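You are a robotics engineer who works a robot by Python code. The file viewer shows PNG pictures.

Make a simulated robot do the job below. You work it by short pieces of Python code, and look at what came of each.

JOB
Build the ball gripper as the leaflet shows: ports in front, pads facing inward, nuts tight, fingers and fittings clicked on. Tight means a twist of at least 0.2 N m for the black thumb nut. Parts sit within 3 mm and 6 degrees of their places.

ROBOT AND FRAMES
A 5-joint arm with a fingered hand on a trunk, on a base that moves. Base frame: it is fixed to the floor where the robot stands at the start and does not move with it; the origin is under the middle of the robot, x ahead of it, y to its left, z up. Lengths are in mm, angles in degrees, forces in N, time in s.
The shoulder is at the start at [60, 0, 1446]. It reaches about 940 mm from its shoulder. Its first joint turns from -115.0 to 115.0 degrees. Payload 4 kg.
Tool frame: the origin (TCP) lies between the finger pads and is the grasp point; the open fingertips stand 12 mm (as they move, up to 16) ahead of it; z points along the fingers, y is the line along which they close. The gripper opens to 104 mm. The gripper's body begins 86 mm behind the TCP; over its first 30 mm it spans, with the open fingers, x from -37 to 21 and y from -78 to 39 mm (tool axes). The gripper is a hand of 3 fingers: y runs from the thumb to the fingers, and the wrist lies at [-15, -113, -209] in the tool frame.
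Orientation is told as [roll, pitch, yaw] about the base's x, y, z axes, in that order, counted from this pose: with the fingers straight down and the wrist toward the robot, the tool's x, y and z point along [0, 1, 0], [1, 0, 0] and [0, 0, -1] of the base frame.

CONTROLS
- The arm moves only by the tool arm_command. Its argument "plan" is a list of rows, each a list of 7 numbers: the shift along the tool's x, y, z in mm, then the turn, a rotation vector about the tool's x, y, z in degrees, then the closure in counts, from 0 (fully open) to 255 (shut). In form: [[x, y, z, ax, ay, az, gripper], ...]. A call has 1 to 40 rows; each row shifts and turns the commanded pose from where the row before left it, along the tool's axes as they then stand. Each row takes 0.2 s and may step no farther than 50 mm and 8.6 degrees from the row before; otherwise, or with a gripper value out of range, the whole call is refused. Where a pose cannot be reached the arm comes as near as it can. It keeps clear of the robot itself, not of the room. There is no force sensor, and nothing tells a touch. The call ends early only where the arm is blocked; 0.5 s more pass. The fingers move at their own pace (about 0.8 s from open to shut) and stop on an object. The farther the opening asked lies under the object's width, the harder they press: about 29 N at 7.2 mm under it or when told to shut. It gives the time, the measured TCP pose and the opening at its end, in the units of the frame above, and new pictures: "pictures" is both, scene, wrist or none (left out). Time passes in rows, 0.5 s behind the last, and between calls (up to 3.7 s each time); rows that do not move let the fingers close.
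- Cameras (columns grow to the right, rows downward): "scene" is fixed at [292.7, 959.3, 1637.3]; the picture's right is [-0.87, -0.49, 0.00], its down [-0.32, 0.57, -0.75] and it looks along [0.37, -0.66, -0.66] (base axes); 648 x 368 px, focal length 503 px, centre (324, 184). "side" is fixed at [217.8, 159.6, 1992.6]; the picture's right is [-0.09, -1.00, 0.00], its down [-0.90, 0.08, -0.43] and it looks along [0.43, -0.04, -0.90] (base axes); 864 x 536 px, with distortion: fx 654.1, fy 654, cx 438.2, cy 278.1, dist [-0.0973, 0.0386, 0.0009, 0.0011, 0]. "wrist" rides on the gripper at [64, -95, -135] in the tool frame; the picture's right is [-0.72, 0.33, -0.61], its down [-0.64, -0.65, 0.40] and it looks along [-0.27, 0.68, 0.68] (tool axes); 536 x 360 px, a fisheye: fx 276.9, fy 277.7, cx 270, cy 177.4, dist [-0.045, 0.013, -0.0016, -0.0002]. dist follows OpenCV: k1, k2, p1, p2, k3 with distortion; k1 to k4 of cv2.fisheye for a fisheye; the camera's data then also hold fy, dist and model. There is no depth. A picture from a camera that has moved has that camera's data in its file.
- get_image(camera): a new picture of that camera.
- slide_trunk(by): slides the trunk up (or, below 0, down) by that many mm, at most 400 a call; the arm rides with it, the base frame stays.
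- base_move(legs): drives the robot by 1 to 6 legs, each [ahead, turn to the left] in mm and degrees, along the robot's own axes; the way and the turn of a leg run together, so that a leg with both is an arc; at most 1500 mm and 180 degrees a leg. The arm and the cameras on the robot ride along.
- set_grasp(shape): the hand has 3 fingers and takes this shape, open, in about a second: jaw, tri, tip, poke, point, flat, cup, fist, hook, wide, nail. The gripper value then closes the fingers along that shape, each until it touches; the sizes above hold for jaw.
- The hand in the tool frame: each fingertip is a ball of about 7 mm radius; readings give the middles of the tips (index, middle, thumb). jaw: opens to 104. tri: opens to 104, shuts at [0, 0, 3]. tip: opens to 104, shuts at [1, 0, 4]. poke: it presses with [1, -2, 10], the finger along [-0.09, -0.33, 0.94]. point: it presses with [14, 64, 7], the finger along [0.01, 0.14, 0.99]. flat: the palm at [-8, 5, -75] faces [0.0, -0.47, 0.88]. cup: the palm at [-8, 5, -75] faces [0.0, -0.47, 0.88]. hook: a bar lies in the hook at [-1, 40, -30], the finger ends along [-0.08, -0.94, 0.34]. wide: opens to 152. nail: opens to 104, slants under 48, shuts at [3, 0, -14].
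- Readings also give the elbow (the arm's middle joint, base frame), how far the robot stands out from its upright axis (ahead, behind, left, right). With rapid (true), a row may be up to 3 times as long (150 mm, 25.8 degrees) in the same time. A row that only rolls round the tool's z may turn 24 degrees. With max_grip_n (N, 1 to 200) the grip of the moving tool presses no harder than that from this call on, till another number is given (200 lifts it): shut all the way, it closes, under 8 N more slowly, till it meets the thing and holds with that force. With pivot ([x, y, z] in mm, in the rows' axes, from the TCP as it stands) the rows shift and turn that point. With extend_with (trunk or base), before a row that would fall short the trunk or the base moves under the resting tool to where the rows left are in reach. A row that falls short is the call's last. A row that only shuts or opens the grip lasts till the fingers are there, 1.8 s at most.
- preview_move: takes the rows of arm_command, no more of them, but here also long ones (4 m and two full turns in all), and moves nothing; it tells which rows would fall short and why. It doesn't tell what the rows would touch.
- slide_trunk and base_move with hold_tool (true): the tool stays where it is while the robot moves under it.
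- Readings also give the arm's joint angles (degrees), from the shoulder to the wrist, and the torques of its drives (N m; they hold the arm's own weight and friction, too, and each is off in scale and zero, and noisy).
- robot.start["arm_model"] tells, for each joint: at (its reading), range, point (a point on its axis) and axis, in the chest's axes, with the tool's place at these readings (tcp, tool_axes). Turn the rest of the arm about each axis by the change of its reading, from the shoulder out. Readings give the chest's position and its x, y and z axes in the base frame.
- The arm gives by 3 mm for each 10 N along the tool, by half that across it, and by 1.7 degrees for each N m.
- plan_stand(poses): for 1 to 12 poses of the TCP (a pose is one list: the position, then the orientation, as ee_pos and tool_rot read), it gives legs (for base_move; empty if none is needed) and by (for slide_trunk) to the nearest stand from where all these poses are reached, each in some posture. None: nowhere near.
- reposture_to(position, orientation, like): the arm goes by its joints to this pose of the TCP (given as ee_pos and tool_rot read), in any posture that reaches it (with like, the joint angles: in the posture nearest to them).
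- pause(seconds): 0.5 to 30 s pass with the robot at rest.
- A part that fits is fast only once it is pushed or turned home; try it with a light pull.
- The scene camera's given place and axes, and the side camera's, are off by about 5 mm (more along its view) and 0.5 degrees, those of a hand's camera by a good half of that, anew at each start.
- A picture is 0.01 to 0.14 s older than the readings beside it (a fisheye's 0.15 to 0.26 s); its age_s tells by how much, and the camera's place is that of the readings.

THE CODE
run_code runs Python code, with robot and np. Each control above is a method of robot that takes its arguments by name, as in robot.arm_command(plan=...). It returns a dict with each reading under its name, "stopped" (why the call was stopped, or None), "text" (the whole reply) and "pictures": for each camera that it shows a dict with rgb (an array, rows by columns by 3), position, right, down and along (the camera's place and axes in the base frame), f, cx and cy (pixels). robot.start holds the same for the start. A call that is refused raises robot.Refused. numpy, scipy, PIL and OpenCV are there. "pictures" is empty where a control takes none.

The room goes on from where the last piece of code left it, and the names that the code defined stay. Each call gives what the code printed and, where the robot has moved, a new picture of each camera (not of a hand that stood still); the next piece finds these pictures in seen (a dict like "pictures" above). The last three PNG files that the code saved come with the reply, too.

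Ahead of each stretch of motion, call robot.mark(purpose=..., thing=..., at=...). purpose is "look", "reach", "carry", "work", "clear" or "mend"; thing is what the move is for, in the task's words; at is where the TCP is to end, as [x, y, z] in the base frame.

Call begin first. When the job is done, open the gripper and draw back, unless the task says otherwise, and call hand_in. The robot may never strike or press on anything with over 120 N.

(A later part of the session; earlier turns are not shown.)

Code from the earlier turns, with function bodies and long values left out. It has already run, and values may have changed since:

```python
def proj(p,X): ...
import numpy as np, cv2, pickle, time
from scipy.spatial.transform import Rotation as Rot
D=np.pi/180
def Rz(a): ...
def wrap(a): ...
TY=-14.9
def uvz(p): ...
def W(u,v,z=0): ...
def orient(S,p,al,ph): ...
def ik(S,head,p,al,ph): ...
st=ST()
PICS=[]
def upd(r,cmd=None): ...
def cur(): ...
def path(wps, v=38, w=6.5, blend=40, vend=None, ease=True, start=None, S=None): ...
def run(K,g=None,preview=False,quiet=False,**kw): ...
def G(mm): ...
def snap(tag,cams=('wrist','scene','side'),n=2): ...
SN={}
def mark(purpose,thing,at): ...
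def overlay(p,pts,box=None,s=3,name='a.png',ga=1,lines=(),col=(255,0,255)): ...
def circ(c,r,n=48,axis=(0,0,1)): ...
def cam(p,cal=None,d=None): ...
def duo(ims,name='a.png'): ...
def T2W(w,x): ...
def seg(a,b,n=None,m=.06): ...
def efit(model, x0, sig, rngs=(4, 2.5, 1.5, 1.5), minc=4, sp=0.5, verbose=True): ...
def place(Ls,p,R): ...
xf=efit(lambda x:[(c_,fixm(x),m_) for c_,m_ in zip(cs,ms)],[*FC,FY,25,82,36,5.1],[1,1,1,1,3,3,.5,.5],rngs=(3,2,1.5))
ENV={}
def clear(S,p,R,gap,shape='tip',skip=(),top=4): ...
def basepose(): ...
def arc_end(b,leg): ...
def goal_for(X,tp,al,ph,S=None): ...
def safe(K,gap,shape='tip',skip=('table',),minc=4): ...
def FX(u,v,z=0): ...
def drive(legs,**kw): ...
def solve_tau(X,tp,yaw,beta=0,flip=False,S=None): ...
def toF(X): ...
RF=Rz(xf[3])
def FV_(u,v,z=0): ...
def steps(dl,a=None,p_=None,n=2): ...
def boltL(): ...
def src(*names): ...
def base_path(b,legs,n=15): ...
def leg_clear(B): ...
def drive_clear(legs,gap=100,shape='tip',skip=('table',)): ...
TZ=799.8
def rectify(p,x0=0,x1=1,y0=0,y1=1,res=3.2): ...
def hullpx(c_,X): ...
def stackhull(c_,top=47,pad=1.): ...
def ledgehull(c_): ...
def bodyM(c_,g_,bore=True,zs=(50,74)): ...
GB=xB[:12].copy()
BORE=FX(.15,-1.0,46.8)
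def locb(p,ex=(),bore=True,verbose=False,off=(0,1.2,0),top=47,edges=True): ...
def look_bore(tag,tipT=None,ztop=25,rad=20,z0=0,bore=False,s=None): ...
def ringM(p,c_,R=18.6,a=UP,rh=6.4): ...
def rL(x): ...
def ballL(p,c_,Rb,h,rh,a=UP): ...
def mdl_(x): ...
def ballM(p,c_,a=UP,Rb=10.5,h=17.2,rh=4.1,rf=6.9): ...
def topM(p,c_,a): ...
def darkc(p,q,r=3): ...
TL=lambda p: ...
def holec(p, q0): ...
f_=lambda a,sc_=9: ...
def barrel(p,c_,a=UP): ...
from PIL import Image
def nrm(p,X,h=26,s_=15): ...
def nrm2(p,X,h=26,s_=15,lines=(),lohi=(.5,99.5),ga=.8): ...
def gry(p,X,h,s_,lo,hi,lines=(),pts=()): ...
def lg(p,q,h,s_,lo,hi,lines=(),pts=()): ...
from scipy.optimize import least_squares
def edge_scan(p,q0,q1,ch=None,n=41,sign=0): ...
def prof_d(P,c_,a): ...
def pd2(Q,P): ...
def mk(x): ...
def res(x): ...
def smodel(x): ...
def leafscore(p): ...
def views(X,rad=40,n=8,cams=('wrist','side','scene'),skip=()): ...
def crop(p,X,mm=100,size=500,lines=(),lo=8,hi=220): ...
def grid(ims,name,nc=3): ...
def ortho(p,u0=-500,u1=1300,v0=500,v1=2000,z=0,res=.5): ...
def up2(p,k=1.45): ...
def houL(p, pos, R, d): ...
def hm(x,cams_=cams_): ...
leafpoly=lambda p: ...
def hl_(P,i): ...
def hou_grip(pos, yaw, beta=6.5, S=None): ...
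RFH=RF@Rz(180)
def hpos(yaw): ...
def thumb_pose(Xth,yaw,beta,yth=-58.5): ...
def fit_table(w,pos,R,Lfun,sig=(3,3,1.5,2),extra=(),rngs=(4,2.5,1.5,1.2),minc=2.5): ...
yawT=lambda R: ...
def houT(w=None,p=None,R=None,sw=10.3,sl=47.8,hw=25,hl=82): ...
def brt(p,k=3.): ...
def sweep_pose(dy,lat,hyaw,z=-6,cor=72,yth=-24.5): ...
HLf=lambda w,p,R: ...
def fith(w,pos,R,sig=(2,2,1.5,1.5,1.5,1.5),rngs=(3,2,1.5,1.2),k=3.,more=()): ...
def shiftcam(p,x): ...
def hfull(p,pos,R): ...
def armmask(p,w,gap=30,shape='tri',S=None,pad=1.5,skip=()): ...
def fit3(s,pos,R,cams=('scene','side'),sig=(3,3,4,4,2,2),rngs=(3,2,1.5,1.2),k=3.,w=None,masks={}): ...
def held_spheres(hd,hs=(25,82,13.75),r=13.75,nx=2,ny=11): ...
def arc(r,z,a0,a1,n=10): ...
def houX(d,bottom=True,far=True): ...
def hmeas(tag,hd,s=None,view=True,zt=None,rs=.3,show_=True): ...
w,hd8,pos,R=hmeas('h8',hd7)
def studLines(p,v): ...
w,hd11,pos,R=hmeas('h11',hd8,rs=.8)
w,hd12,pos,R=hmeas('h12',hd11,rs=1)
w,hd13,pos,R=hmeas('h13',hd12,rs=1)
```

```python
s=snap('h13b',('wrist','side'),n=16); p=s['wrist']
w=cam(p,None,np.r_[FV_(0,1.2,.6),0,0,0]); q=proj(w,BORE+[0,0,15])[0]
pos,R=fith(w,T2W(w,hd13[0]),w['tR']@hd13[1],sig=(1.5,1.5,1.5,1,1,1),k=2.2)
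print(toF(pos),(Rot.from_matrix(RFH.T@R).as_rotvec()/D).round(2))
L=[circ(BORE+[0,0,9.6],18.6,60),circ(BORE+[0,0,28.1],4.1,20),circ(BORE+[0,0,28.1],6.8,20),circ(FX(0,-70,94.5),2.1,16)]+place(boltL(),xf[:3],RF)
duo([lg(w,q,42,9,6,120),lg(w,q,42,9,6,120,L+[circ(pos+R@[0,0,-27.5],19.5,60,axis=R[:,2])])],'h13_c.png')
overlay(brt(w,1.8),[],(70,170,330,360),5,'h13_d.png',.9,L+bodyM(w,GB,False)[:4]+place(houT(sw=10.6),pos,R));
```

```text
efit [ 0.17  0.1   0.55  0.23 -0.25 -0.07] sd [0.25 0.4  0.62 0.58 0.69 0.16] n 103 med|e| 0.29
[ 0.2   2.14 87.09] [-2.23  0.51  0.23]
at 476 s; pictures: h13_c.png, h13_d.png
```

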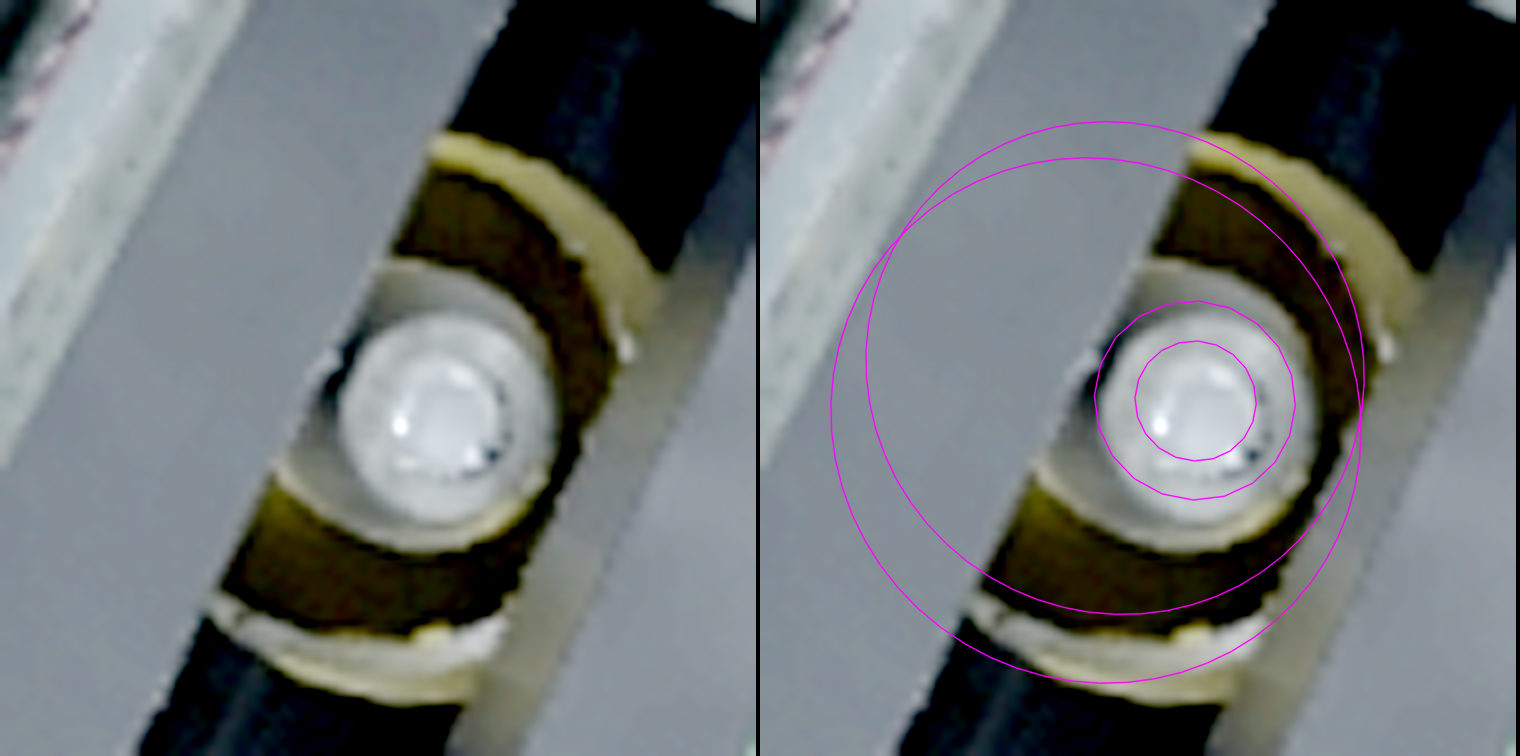

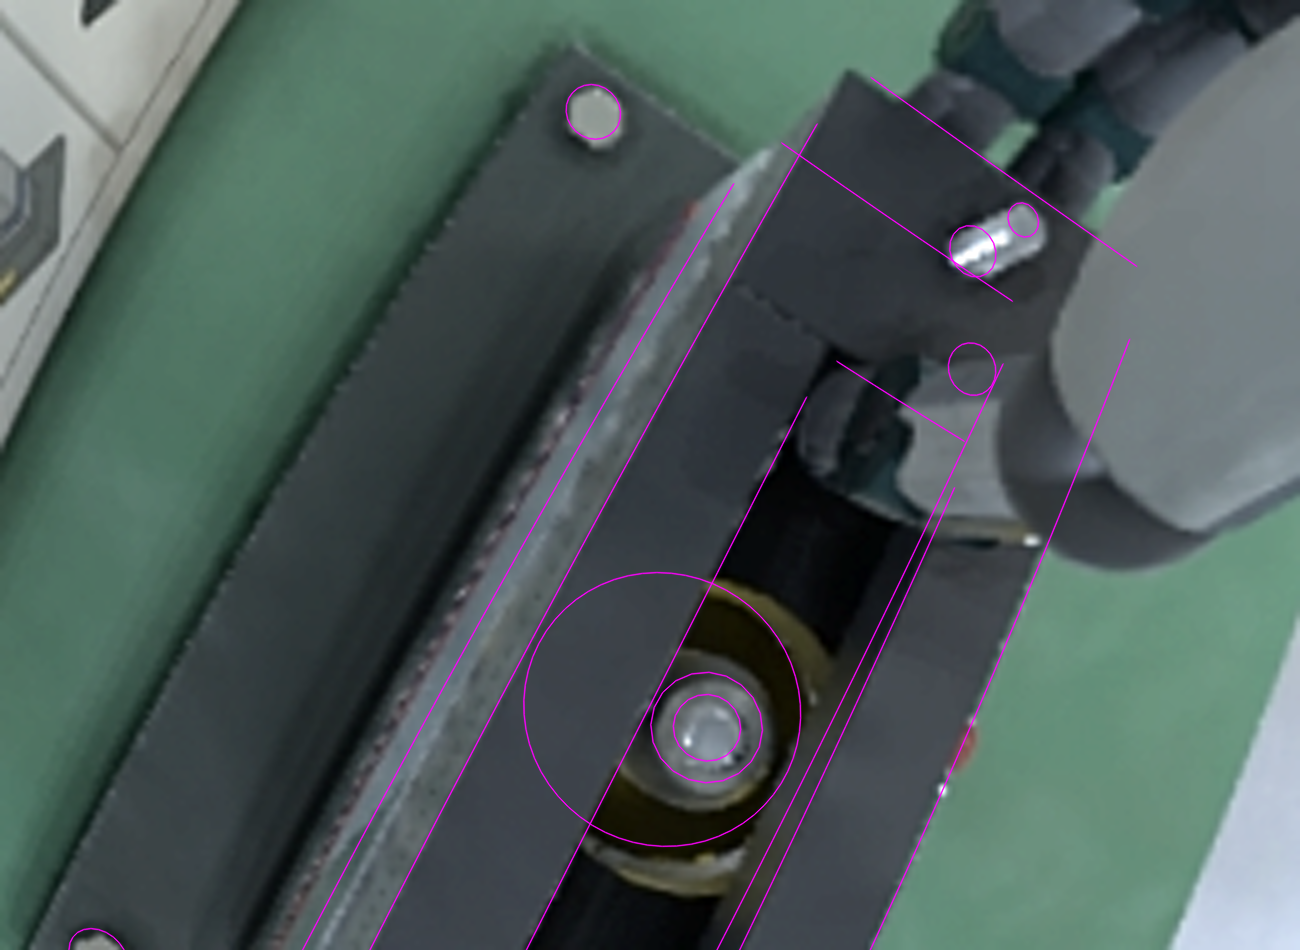

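```python
mark('mend','black housing over the yellow ring',st.cp+FV_(0,-1.5,2))
k=cur()
K=np.array([np.r_[st.cp+FV_(*d),k[3]+da,k[4]] for d,da in (((0,0,4),0),((0,-.3,8),.2),((0,-1,10),.5),((0,-1.8,10),.6),((0,-1.8,9),.6),((0,-1.6,7),.6),((0,-1.6,6),.6),((0,-1.6,6),.6))])
run(K); s=snap('h14',('wrist','side'),n=10); p=s['wrist']
w=cam(p,None,np.r_[FV_(0,.3,.6),0,0,0]); q=proj(w,BORE+[0,0,15])[0]
pos,R=fith(w,T2W(w,hd12[0]),w['tR']@hd12[1],sig=(2,2,2,1,1,1),k=2.2,rngs=(4,3,2,1.5,1.2))
print(toF(pos),(Rot.from_matrix(RFH.T@R).as_rotvec()/D).round(2))
duo([lg(w,q,42,9,6,120),overlay(brt(w,1.8),[],(140,170,330,360),4,None,.9,L+place(houT(sw=10.6),pos,R))],'h14_c.png')
```

```text
t 477.8 stop=None p [572.3   7.6 907.5] uvz [551.1 154.5 907.5] err(uvz) [-2.03 -0.05  1.15] erot [ 0.02 -0.01 -0.23] gap 25.2
   al,ph,psi,off [ 28.97  11.39 -97.63   0.17] S [ 483.28  507.92 1440.59] head -13.6 q [ 83.8  77.4 119.3 -45.7  11.6] tq [  0.63 -16.33  -0.8   -0.96   0.02] tips [[9.5, 21.9, 4.0], [-8.3, 21.9, 4.7], [-0.2, -21.3, 3.1]]
efit [ 0.9   0.39  1.36  1.45 -0.03 -0.35] sd [0.26 0.42 0.65 0.58 0.67 0.16] n 102 med|e| 0.22
[-0.41 -1.19 80.33] [-1.37  1.53 -0.32]
at 478 s; pictures: scene, wrist, side, h14_c.png
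```

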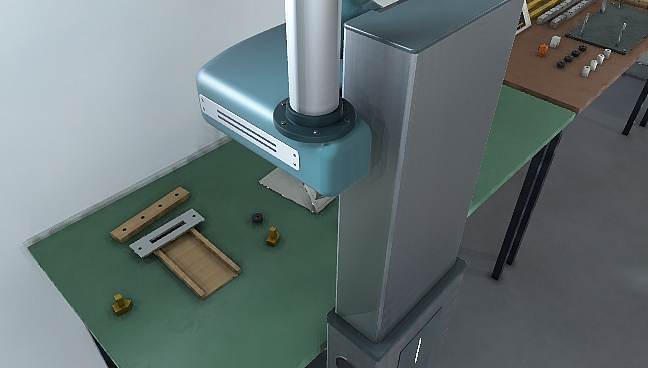

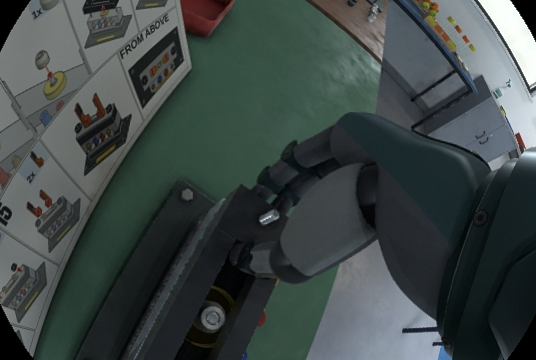

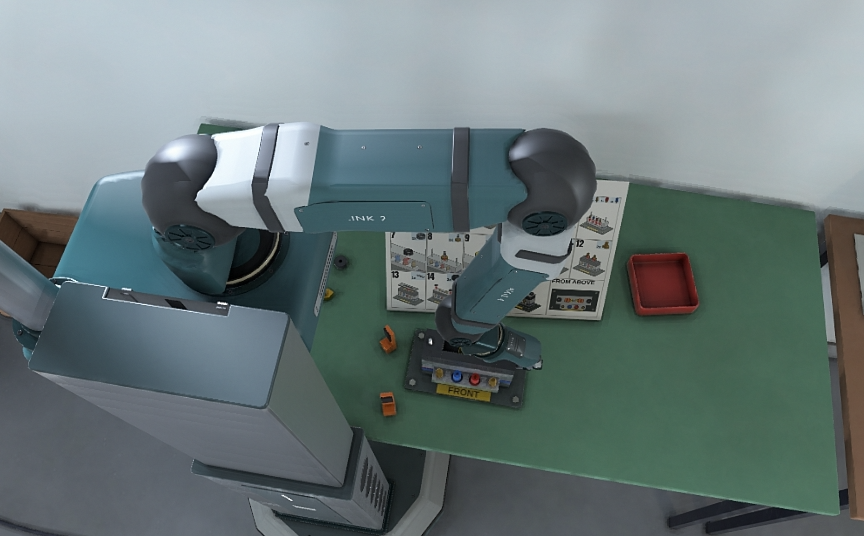

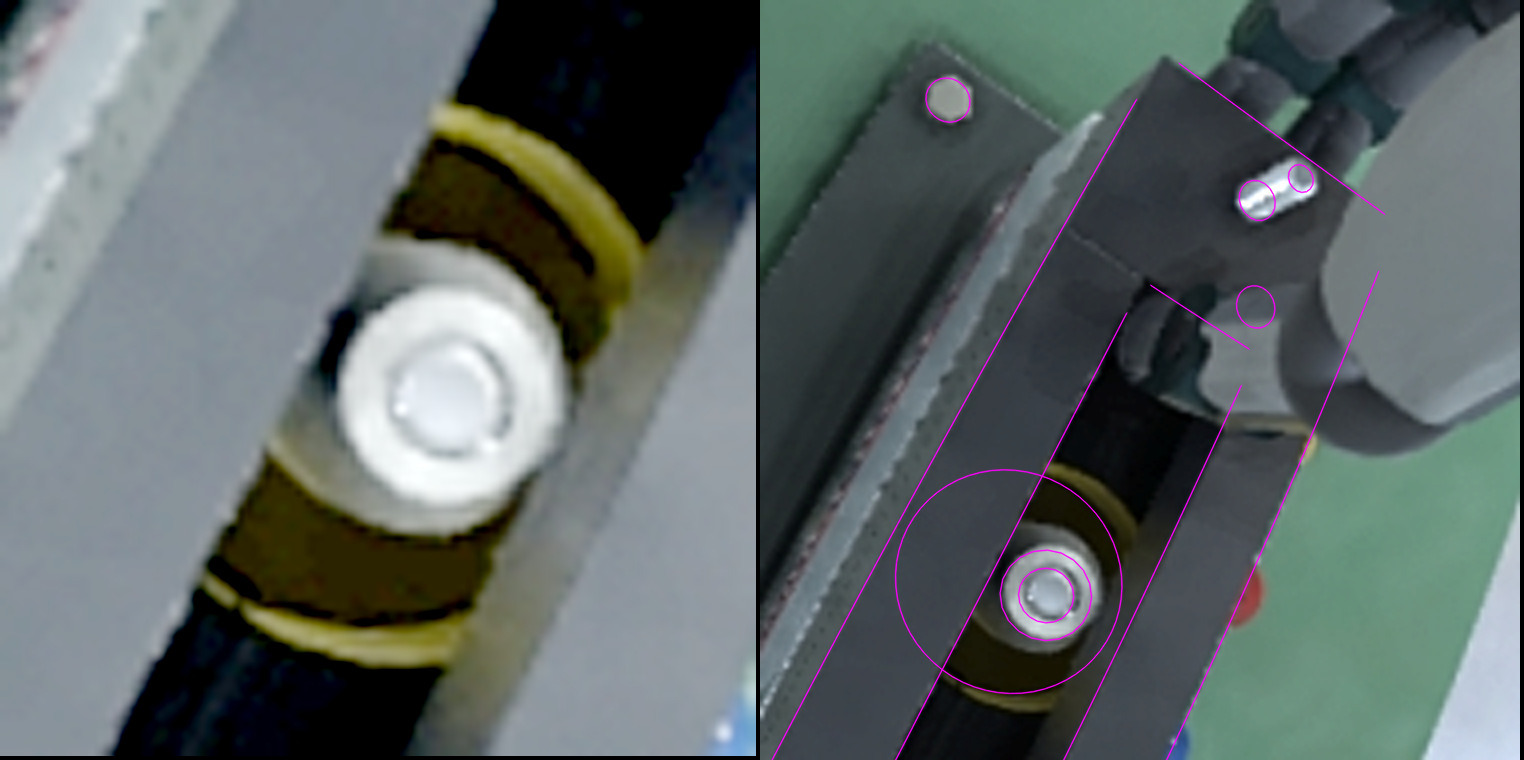

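```python
mark('carry','black housing onto the body',st.cp+[0,0,-6.5])
k=cur()
K=np.array([np.r_[st.cp+FV_(*d),k[3]+da,k[4]] for d,da in (((0,0,-2),.3),((0,.1,-4.5),.6),((0,.2,-6.5),.7),((0,.2,-6.8),.7),((0,.2,-6.8),.7))])
run(K); s=snap('h15',('wrist','side'),n=10); p=s['wrist']
w=cam(p,None,np.r_[FV_(0,.3,.6),0,0,0]); q=proj(w,BORE+[0,0,15])[0]
pos,R=fith(w,FX(0,-.8,74.4),RFH,sig=(2,2,2,1,1,1),k=2.2,rngs=(4,3,2,1.5,1.2))
print(toF(pos),(Rot.from_matrix(RFH.T@R).as_rotvec()/D).round(2))
sd=cam(s['side'])
duo([overlay(brt(w,1.8),[],(140,170,330,360),4,None,.9,L+place(houT(sw=10.6),pos,R)),overlay(brt(sd,1.5),[],(405,315,535,400),7,None,.9,place(hfull(sd,FX(0,-.8,74.4),RFH),FX(0,-.8,74.4),RFH))],'h15_c.png')
```

```text
t 478.9 stop=None p [573.    8.2 901.9] uvz [551.63 155.26 901.9 ] err(uvz) [-1.51  0.51  2.35] erot [ 0.02  0.02 -0.35] gap 25.6
   al,ph,psi,off [ 29.66  11.7  -97.32  -0.13] S [ 482.97  508.34 1440.7 ] head -13.6 q [ 83.8  78.5 118.6 -46.8  11.6] tq [  0.18 -13.49  -0.76  -0.17  -0.01] tips [[9.4, 21.1, 4.7], [-8.3, 21.9, 4.7], [-0.2, -22.5, 4.1]]
efit [ 0.24  0.03  0.27  0.07 -0.5  -0.51] sd [0.26 0.41 0.63 0.57 0.75 0.16] n 103 med|e| 0.22
[ 0.23 -0.71 74.67] [-0.2   0.46 -0.51]
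at 479 s; pictures: scene, wrist, side, h15_c.png
```

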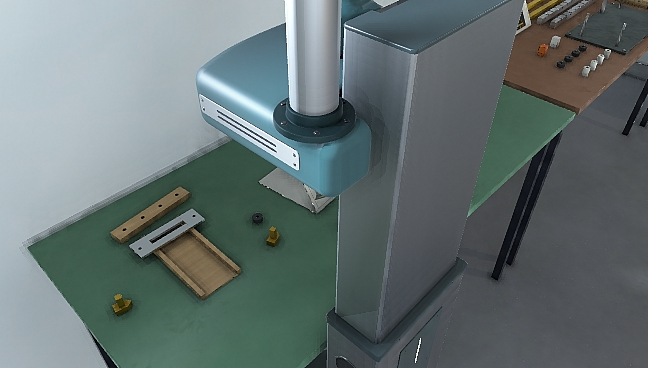

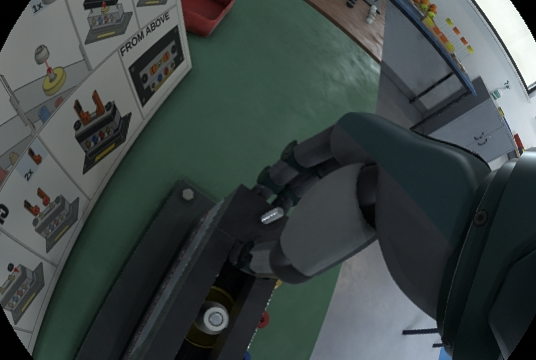

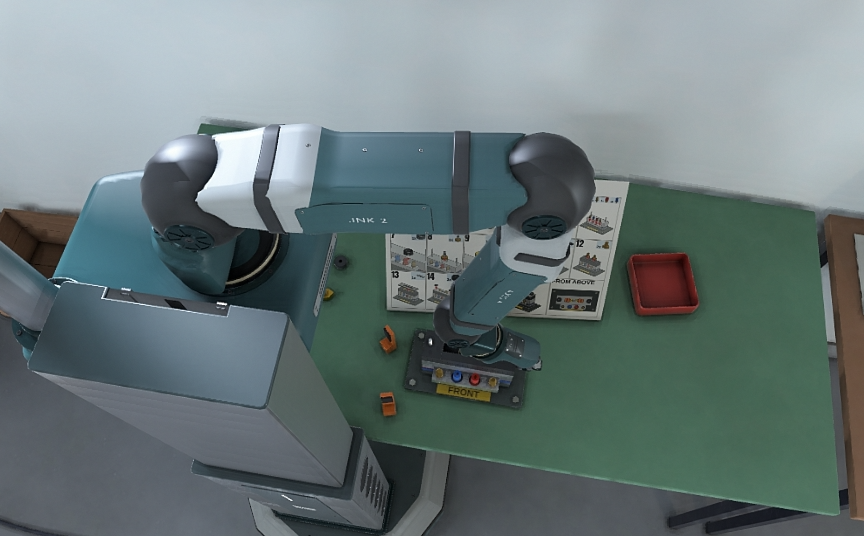

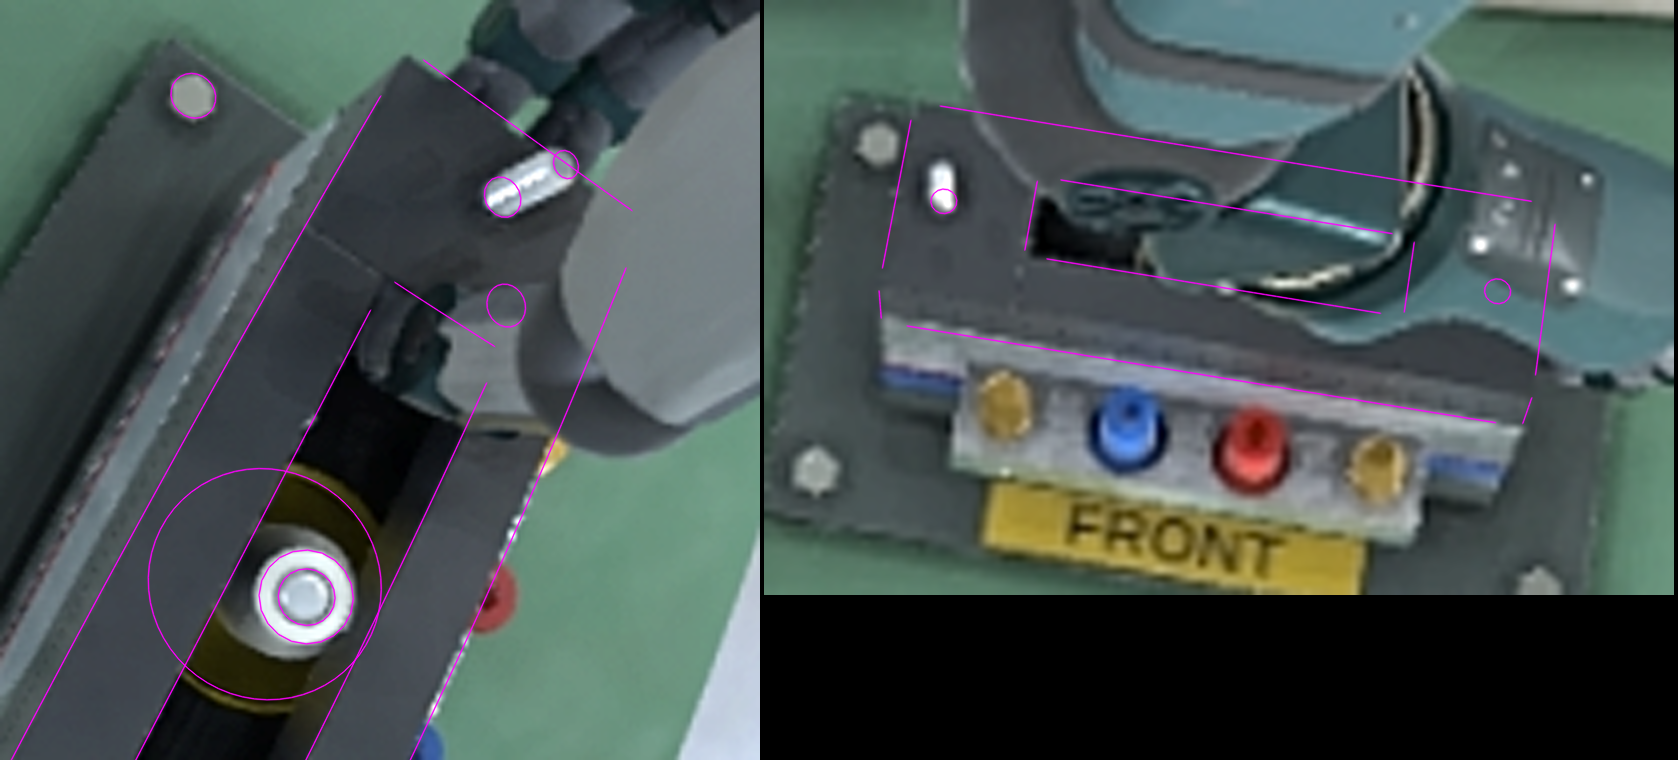

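```python
src('boxedges','seg')
def prismE(o,poly,z0,z1,n=6,bottom=True):
    # o: camera position in the part frame; poly CCW; returns visible edges
    poly=np.array(poly,float); N=len(poly); L=[]
    vis=[(o[:2]-poly[k])@np.array([poly[(k+1)%N][1]-poly[k][1],-(poly[(k+1)%N][0]-poly[k][0])])>0 for k in range(N)]
    for k in range(N):
        a,b=poly[k],poly[(k+1)%N]; nn=max(3,int(np.linalg.norm(a-b)/2.2))
        L.append(seg([*a,z1],[*b,z1],nn,m=.15))
        if vis[k] and bottom: L.append(seg([*a,z0],[*b,z0],nn,m=.15))
        if vis[k] or vis[k-1]: L.append(seg([*a,z0],[*a,z1],max(3,int((z1-z0)/2.2)),m=.15))
    return L
def slL(p,pos,R,d,ref=None,bottom=True,body=True):
    xb,xs,xn,hw,hb,hp,H=d; rp,rR=ref or (pos,R); o=(p['position']-rp)@rR
    post=prismE(o,[(-hp,-hp),(hp,-hp),(hp,hp),(-hp,hp)],hb,H,bottom=True)
    bod=prismE(o,[(-xb,-hw),(xs,-hw),(xn,0),(xs,hw),(-xb,hw)],0,hb,bottom=bottom) if body else []
    return bod,post
SD=np.array([13,9,20,10,13,5.5,39.])
def slpose(x): return W(x[0],x[1],TZ),Rz(TY+x[2])
SL={'sl1':np.array([728,854,-110.]),'sl2':np.array([652.5,525,-80.])}
ims=[]
for nm,ids in (('sl1',(64,50,2)),('sl2',(37,34,49))):
    for i in ids:
        p=cam(PICS[i]); pos,R=slpose(SL[nm]); b,po=slL(p,pos,R,SD); ims.append(crop(p,pos+[0,0,20],30,500,place(b+po,pos,R),10,200))
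grid(ims,'sl_b.png',3)
```

```text
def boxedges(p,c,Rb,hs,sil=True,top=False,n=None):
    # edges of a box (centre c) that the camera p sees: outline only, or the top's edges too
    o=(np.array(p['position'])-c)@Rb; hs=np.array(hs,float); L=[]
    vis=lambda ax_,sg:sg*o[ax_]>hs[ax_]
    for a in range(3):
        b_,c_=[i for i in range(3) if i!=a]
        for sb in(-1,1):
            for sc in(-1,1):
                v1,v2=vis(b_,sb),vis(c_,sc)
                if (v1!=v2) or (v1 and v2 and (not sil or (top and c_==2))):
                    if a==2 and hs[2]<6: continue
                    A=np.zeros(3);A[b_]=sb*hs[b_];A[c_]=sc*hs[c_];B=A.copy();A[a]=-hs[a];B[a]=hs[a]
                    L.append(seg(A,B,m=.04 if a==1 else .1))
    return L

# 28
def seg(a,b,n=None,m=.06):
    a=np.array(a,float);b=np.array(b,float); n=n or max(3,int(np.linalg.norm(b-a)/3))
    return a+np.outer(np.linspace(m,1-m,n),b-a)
at 479 s; pictures: sl_b.png
```

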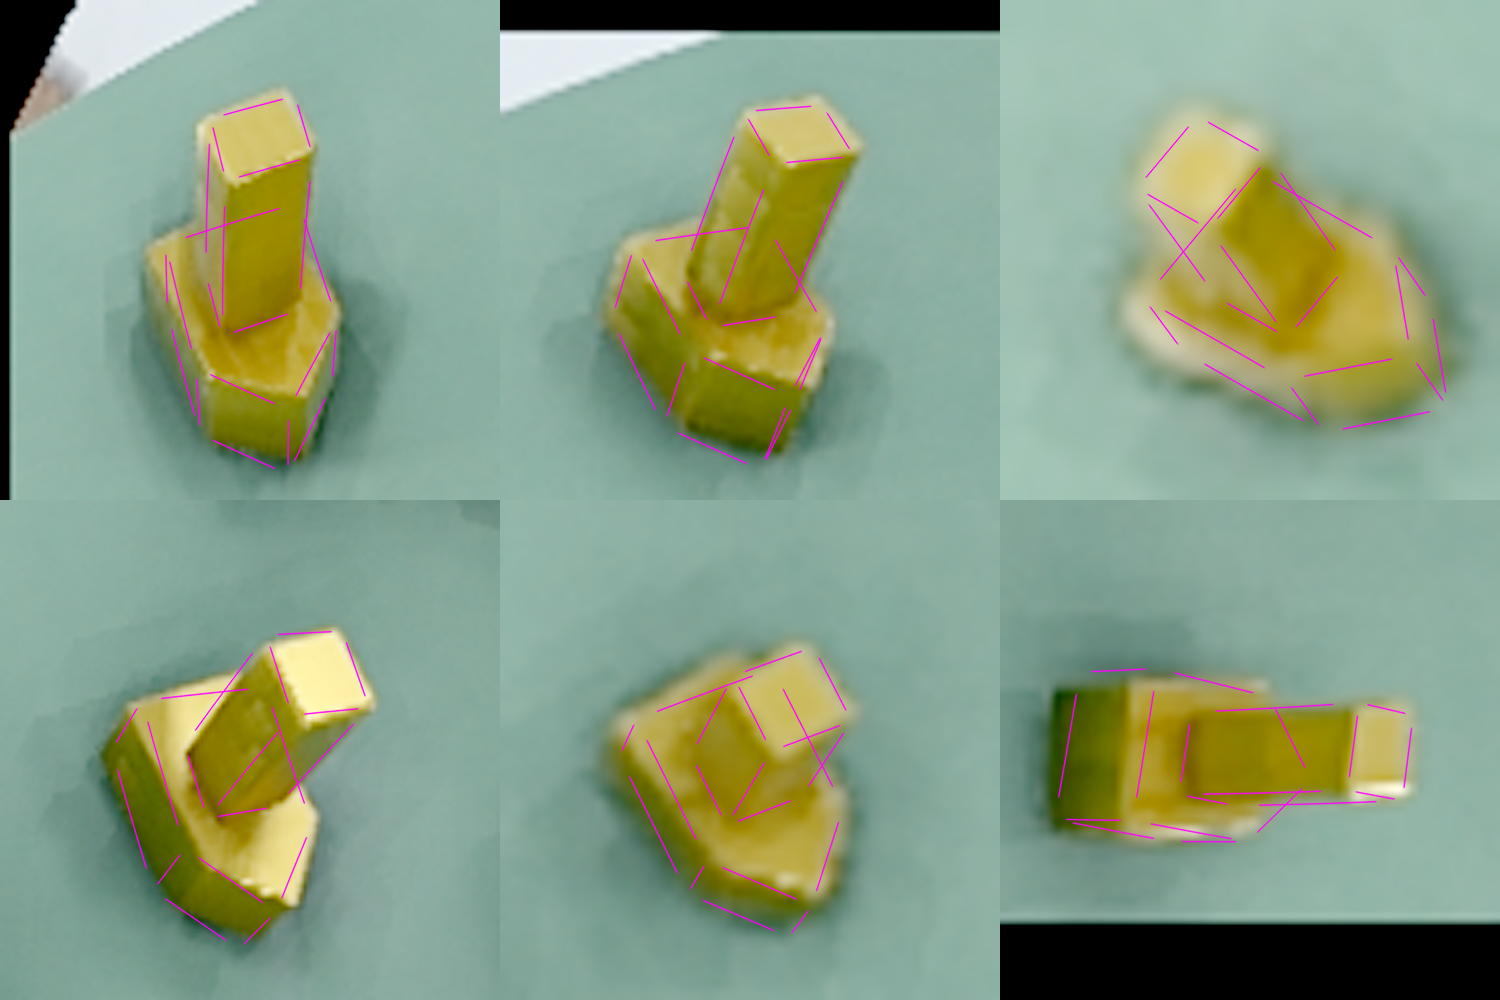

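```python
def slVis(p,pos,R,d,bottom=True,ref=None,idx=None):
    # part-frame polylines, with body edges hidden by the post dropped
    b,po=slL(p,pos,R,d,ref,bottom); rp,rR=ref or (pos,R)
    if idx is None:
        hp,hb,H=d[5],d[4],d[6]; hl=hullpx(p,[np.array([[a*(hp+.8),c*(hp+.8),z] for a in(-1,1) for c in(-1,1) for z in(hb,H)])@rR.T+rp]).astype(np.float32)
        idx=[np.array([cv2.pointPolygonTest(hl,(float(x),float(y)),False)<0 for x,y in proj(p,np.array(L)@rR.T+rp)]) for L in b]
    slVis.idx=idx
    return [np.array(L)[m] for L,m in zip(b,idx) if m.sum()>=2]+po
def prismE(o,poly,z0,z1,n=6,bottom=True):
    poly=np.array(poly,float); N=len(poly); L=[]
    vis=[(o[:2]-poly[k])@np.array([poly[(k+1)%N][1]-poly[k][1],-(poly[(k+1)%N][0]-poly[k][0])])>0 for k in range(N)]
    for k in range(N):
        a,b=poly[k],poly[(k+1)%N]; nn=6 if N==4 else 8
        L.append(seg([*a,z1],[*b,z1],nn,m=.15))
        if vis[k] and bottom and N!=4: L.append(seg([*a,z0],[*b,z0],nn,m=.15))
        if vis[k]!=vis[k-1]: L.append(seg([*a,z0],[*a,z1],10 if N==4 else 5,m=.15))
    return L
VS=[('sl1',64),('sl1',50),('sl1',2),('sl2',37),('sl2',34),('sl2',49),('sl2',2)]
CV=[cam(PICS[i]) for _,i in VS]
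x=np.r_[728,854,-108,652.5,525,-87,14,9,19,10,13,5.9,39,np.zeros(3*len(VS))]
for it in range(2):
    refs=[]; 
    for j,(nm,i) in enumerate(VS):
        pos,R=slpose(x[:3] if nm=='sl1' else x[3:6]); pos=pos+x[13+3*j:16+3*j]; slVis(CV[j],pos,R,x[6:13]); refs.append(((pos,R),slVis.idx,x[6:13].copy()))
    def sm(x):
        M=[]
        for j,(nm,i) in enumerate(VS):
            pos,R=slpose(x[:3] if nm=='sl1' else x[3:6]); pos=pos+x[13+3*j:16+3*j]
            M.append((CV[j],place(slVis(CV[j],pos,R,x[6:13],ref=refs[j][0],idx=refs[j][1]),pos,R),None))
        return M
    try: x=efit(sm,x,np.r_[2,2,5,2,2,5,1.5,1.5,1.5,.6,1.5,.5,1.5,[1.]*(3*len(VS))],rngs=(2.5,1.5,1.2),verbose=False)
    except Exception as e: print(e)
print(x.round(2),efit.sd[:13].round(2)); SD=x[6:13].copy(); SL={'sl1':x[:3].copy(),'sl2':x[3:6].copy()}
grid([crop(p,Ls[-1].mean(0)*0+slpose(SL[nm])[0]+[0,0,20],30,400,Ls,10,200) for (p,Ls,m),(nm,i) in zip(efit.M,VS)],'sl_c.png',4)
Image.fromarray(np.hstack([rectify(cam(SN['h1']['side']),.82,1,.38,.7,8),rectify(cam(SN['h8']['wrist']),.82,1,.38,.7,8)])).save('lf_c.png')
Image.fromarray(np.hstack([rectify(cam(SN['h8']['wrist']),.7,1,.68,1,6),rectify(cam(SN['c3x']['wrist']),.7,1,.68,1,6)])).save('lf_d.png')
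```

```text
[ 728.08  854.02 -101.45  652.23  525.09  -70.69   15.45    9.81   19.54   10.     14.12    5.75   40.65   -0.91    0.07   -0.55    1.5     0.07   -1.84   -0.56   -0.14   -0.18    1.59   -0.01   -3.3    -1.26   -0.67    0.51    0.24    0.91   -0.85
   -0.62   -0.19    0.17] [0.61 0.61 0.4  0.51 0.53 0.37 0.1  0.16 0.13 0.07 0.13 0.03 0.16]
at 479 s; pictures: sl_c.png, lf_c.png, lf_d.png
```

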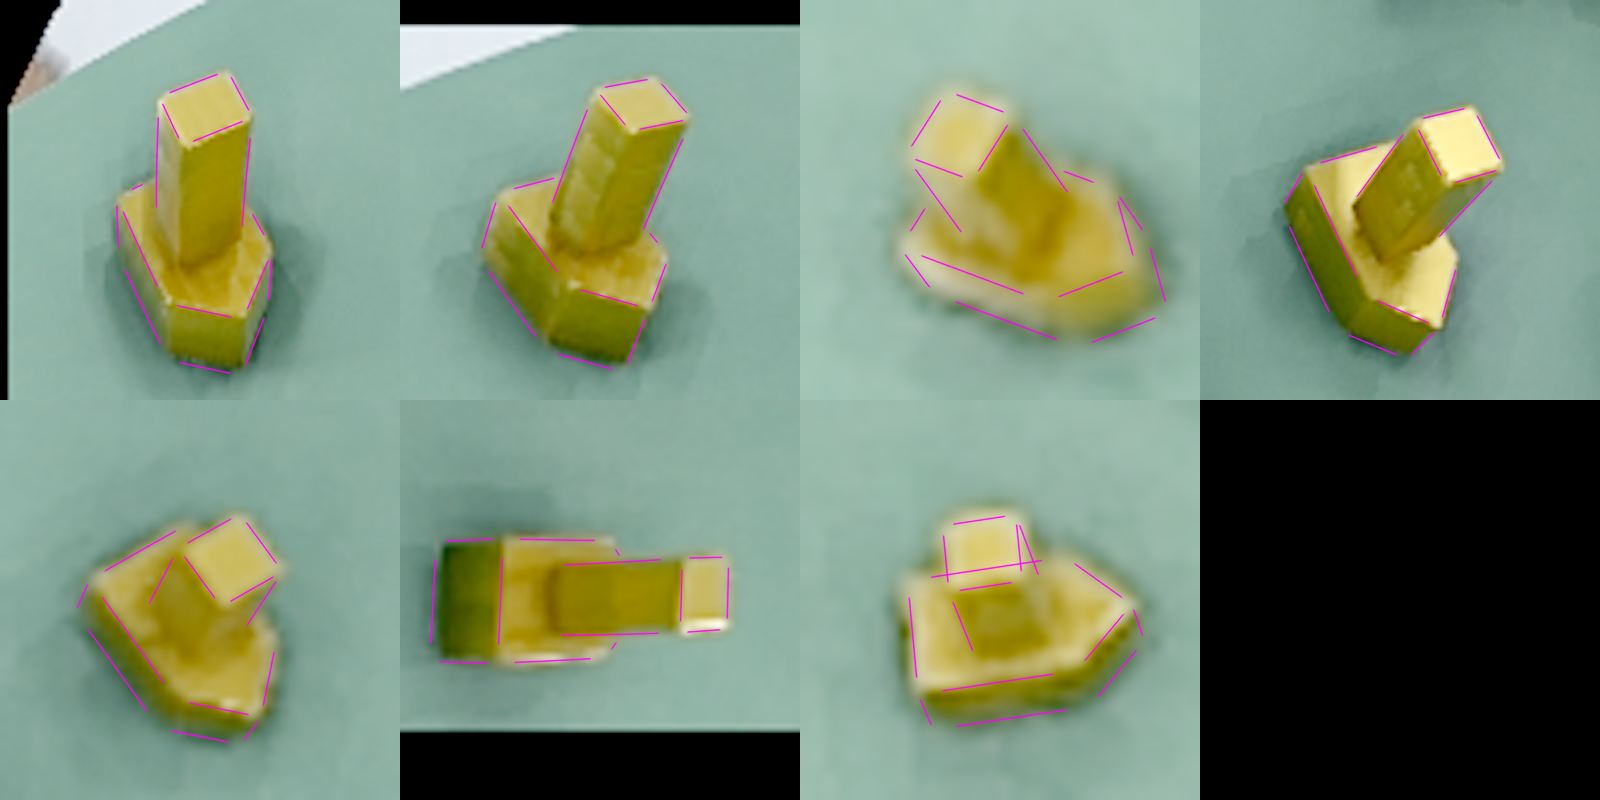

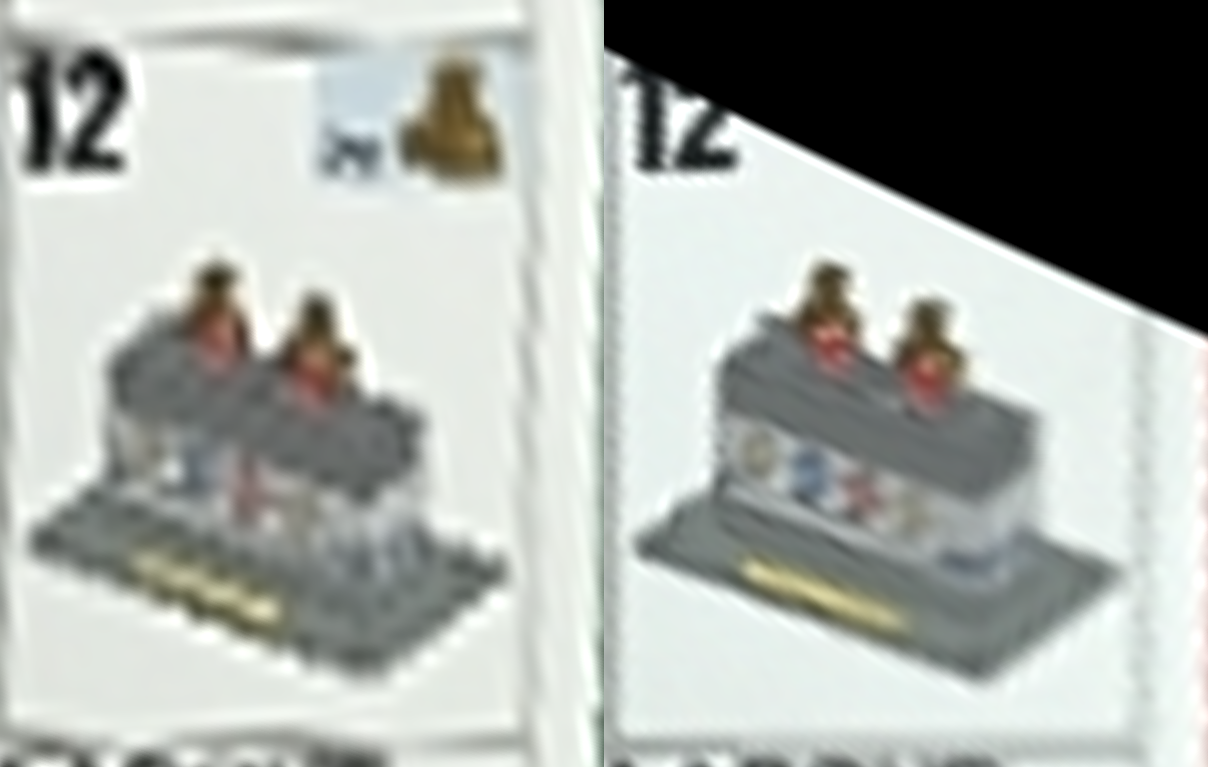

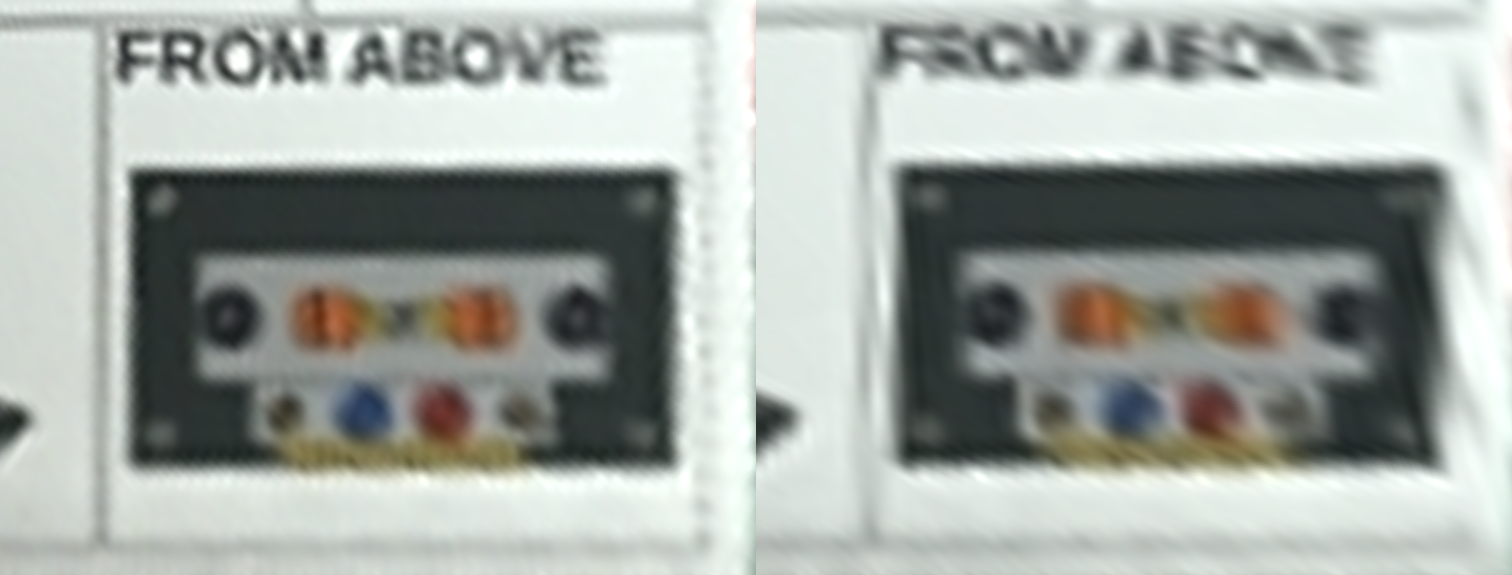

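```python
HELD=None
HOU=FX(0.1,-.8,74.5)
ENV['stack']=(FX(0.1,-.8,(74.5-34)/2),RF,np.array([25,82,(74.5+34)/2])); 
for k_ in ('rod','yelp','ball'): ENV.pop(k_,None)
def mast_clear(B):
    best=1e9
    for b in B:
        c_,s_=np.cos(b[2]*D),np.sin(b[2]*D); P=np.array([(-66,-115),(-66,115),(-290,115),(-290,-115)])@np.array([[c_,s_],[-s_,c_]])+b[:2]
        best=min(best,394-P[:,0].max())
    return round(best,1)
def two_arcs(b,goal,t1):
    f_=least_squares(lambda x:(base_path(b,[(x[0],t1),(x[1],wrap(goal[2]-b[2])-t1)],1)[-1]-goal)[:2],[-200,200]).x
    return [(f_[0],t1),(f_[1],wrap(goal[2]-b[2])-t1)]
b=basepose(); print(b)
for t1 in (20,35,50,65,80):
    legs=two_arcs(b,np.array([135,632,90.]),t1); B=base_path(b,legs); print(np.round(legs).tolist(),round(leg_clear(B),1),mast_clear(B),B[:,0].min().round(),B[:,1].max().round())
def sl_grip(nm,S,zg=31,flip=False,side=90):
    pos,R=slpose(SL[nm]); X=pos+[0,0,zg]
    gl,a,p_,t=solve_tau(X,[.5,.3,3.6],TY+SL[nm][2]+side,0,flip,S); Rt=orient(S,gl,a,p_)[0]
    return gl,a,p_,t,(Rt.T@(pos-gl),Rt.T@R)
S1=W(135,692,1441)
gl,a,p_,t,hd=sl_grip('sl1',S1); print(uvz(gl),a,p_,t,ik(S1,TY+90,gl,a,p_)['d'],ik(S1,TY+90,gl,a,p_)['q'])
RSL={'L':RF@Rz(-90),'R':RF@Rz(90)}; PSL={'L':HOU+FV_(0,31,-15),'R':HOU+FV_(0,-31,-15)}
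for v2 in (120,80,40,0):
    S2=W(135,v2,1441); g2=goal_for(PSL['L'],hd[0],a,p_,S2); R2=orient(S2,g2,a,p_)[0]
    print(v2,(Rot.from_matrix(RSL['L'].T@R2@hd[1]).as_rotvec()/D).round(1),ik(S2,TY+90,g2,a,p_)['q'].round(),clear(S2,g2,R2,12,'tip',('table',),2)[0])
```

```text
[422.97 507.32   1.26]
[[-443.0, 20.0], [271.0, 69.0]] 20.9 34.5 -9.0 632.0
[[-455.0, 35.0], [313.0, 54.0]] 16.5 34.5 -1.0 632.0
[[-462.0, 50.0], [349.0, 39.0]] 15.2 34.5 22.0 632.0
[[-464.0, 65.0], [380.0, 24.0]] 15.4 34.5 57.0 632.0
[[-461.0, 80.0], [406.0, 9.0]] 12.0 34.5 104.0 632.0
[727.46 852.45 834.03] 41.10016171454238 30.25286609170128 19.34150651445337 630.8542242273221 [ 77.73  98.84  63.04 -22.98  30.25]
120 [  0.    0.  -10.5] [ 77.  78. 115. -54.  30.] [(6.5, 'stack', 'thumb'), (26.7, 'studL', 'thumb')]
80 [-0.   0.  -5.5] [ 72.  78. 113. -52.  30.] [(6.5, 'stack', 'thumb'), (28.0, 'studL', 'thumb')]
40 [-0.   0.  -0.9] [ 67.  78. 110. -49.  30.] [(6.5, 'stack', 'thumb'), (29.1, 'studL', 'thumb')]
0 [-0.   0.   3.5] [ 63.  78. 107. -46.  30.] [(6.5, 'stack', 'thumb'), (28.2, 'studL', 'index')]
at 479 s; pictures: none, as the robot has not moved
```

```python
b=basepose(); b1=arc_end(b,(-130,0)); legs=[(-130,0)]+two_arcs(b1,np.array([135,632,90.]),50); B=base_path(b,legs); print(np.round(legs).tolist(),leg_clear(B[8:]),mast_clear(B))
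k=cur(); mark('clear','black housing',st.cp+[0,0,70])
run(np.array([np.r_[st.cp+[0,0,1.5],k[3:]]]*2),g=G(46),quiet=True); print(st.tips)
K=path([(st.cp+[0,0,40],k[3],k[4]),(st.cp+FV_(-25,0,75),35,18)],v=30,blend=15)
if st.tips[0,1]-st.tips[2,1]>54 and safe(K[2:],46,'tri'):
    run(K)
    s=snap('h16',n=4)
    print(drive_clear(legs,104,'tip'))
```

```text
[[-130.0, 0.0], [-283.0, 50.0], [269.0, 39.0]] 24.781360994319314 34.5
[[  8.7  30.8   4.2]
 [ -8.6  31.2   3.6]
 [ -1.  -32.2   2.8]]
clear [(25.5, 'studR', 'index', 0), (35.1, 'stack', 'middle', 0), (71.7, 'silRp', 'thumb', 0), (74.3, 'redp', 'thumb', 0)] reach 369 n 3 OK (array([ 86.,  68., 128., -55.,  15.]), array([ 88.,  70., 132., -51.,  18.]))
t 481.2 stop=None p [547.8  14.1 976.4] uvz [525.76 154.48 976.4 ] err(uvz) [-2.38 -0.25  0.35] erot [ 0.02  0.02 -0.2 ] gap 45.3
   al,ph,psi,off [  34.98   17.8  -102.11    0.11] S [ 482.85  507.59 1440.61] head -13.6 q [ 88.4  68.4 131.3 -54.7  17.9] tq [ -0.3  -13.72   0.13  -0.54  -0.01] tips [[8.9, 29.9, 3.3], [-9.6, 30.0, 3.9], [-0.2, -30.9, 2.8]]
([(58.2, 'stack', 'thumb'), (58.2, 'stack', 'thumb')], 25.5, array([134.88, 631.22,  90.01]))
at 481 s; pictures: scene, wrist, side
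```

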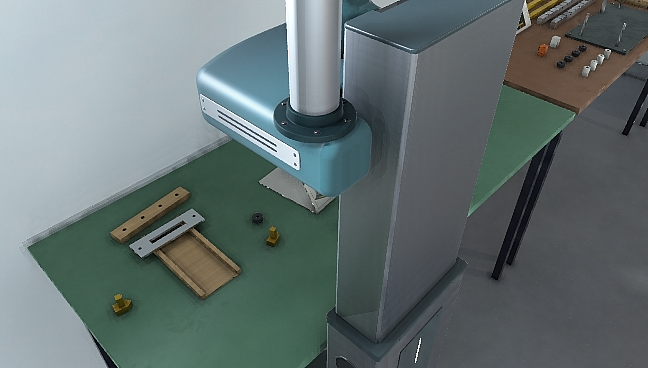

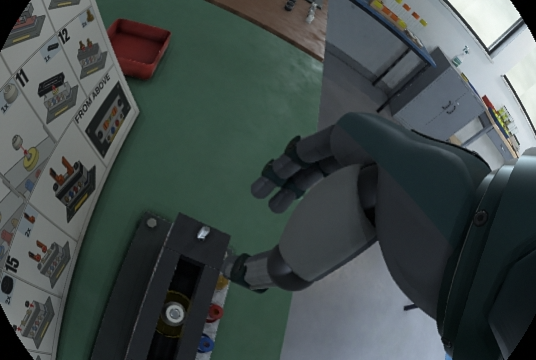

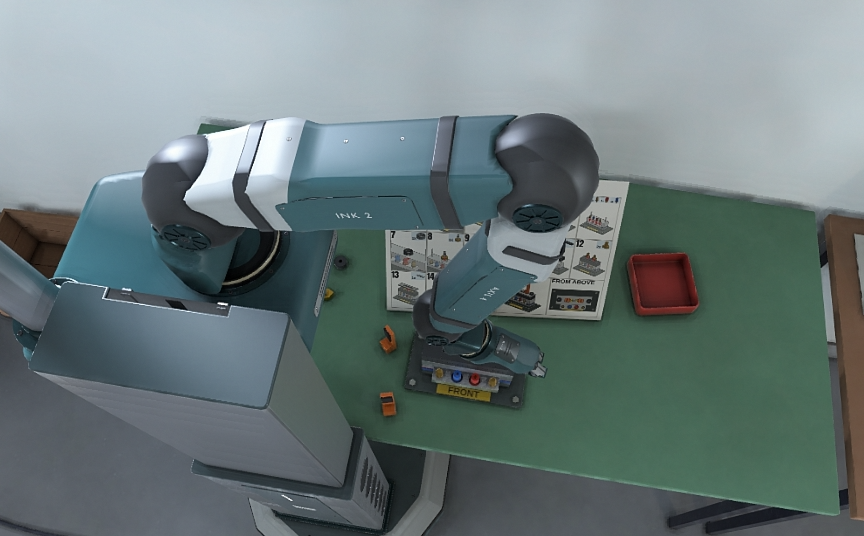

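```python
mark('reach','brass slider',gl)
r=robot.set_grasp(shape='tip'); upd(r); st.g=0
b=basepose(); b1=arc_end(b,(-130,0)); legs=[(-130,0)]+two_arcs(b1,np.array([133,628,90.]),50)
drive(legs)
print(leg_clear([basepose()]))
s=snap('s1',n=6)
```

```text
t 487.9 stop=None p [656.6 575.6 975.4] uvz [486.52 725.08 975.4 ] err(uvz) [-1.12  0.22  0.03] erot [0.03 0.12 0.09] gap 98.0
   al,ph,psi,off [ 34.86  17.6  -13.41   0.17] S [ 133.21  690.08 1442.07] head 75.1 q [ 88.4  68.5 131.3 -54.7  17.8] tq [ -0.11 -14.52   0.58  -0.61   0.04] tips [[0.0, 58.5, 2.1], [-8.7, -4.1, -47.2], [0.5, -59.0, 1.3]]
base [132.96 630.07  90.04] cmd off [ 34.98  17.66 -13.39   0.08]
41.67941204441745
at 488 s; pictures: scene, wrist, side
```

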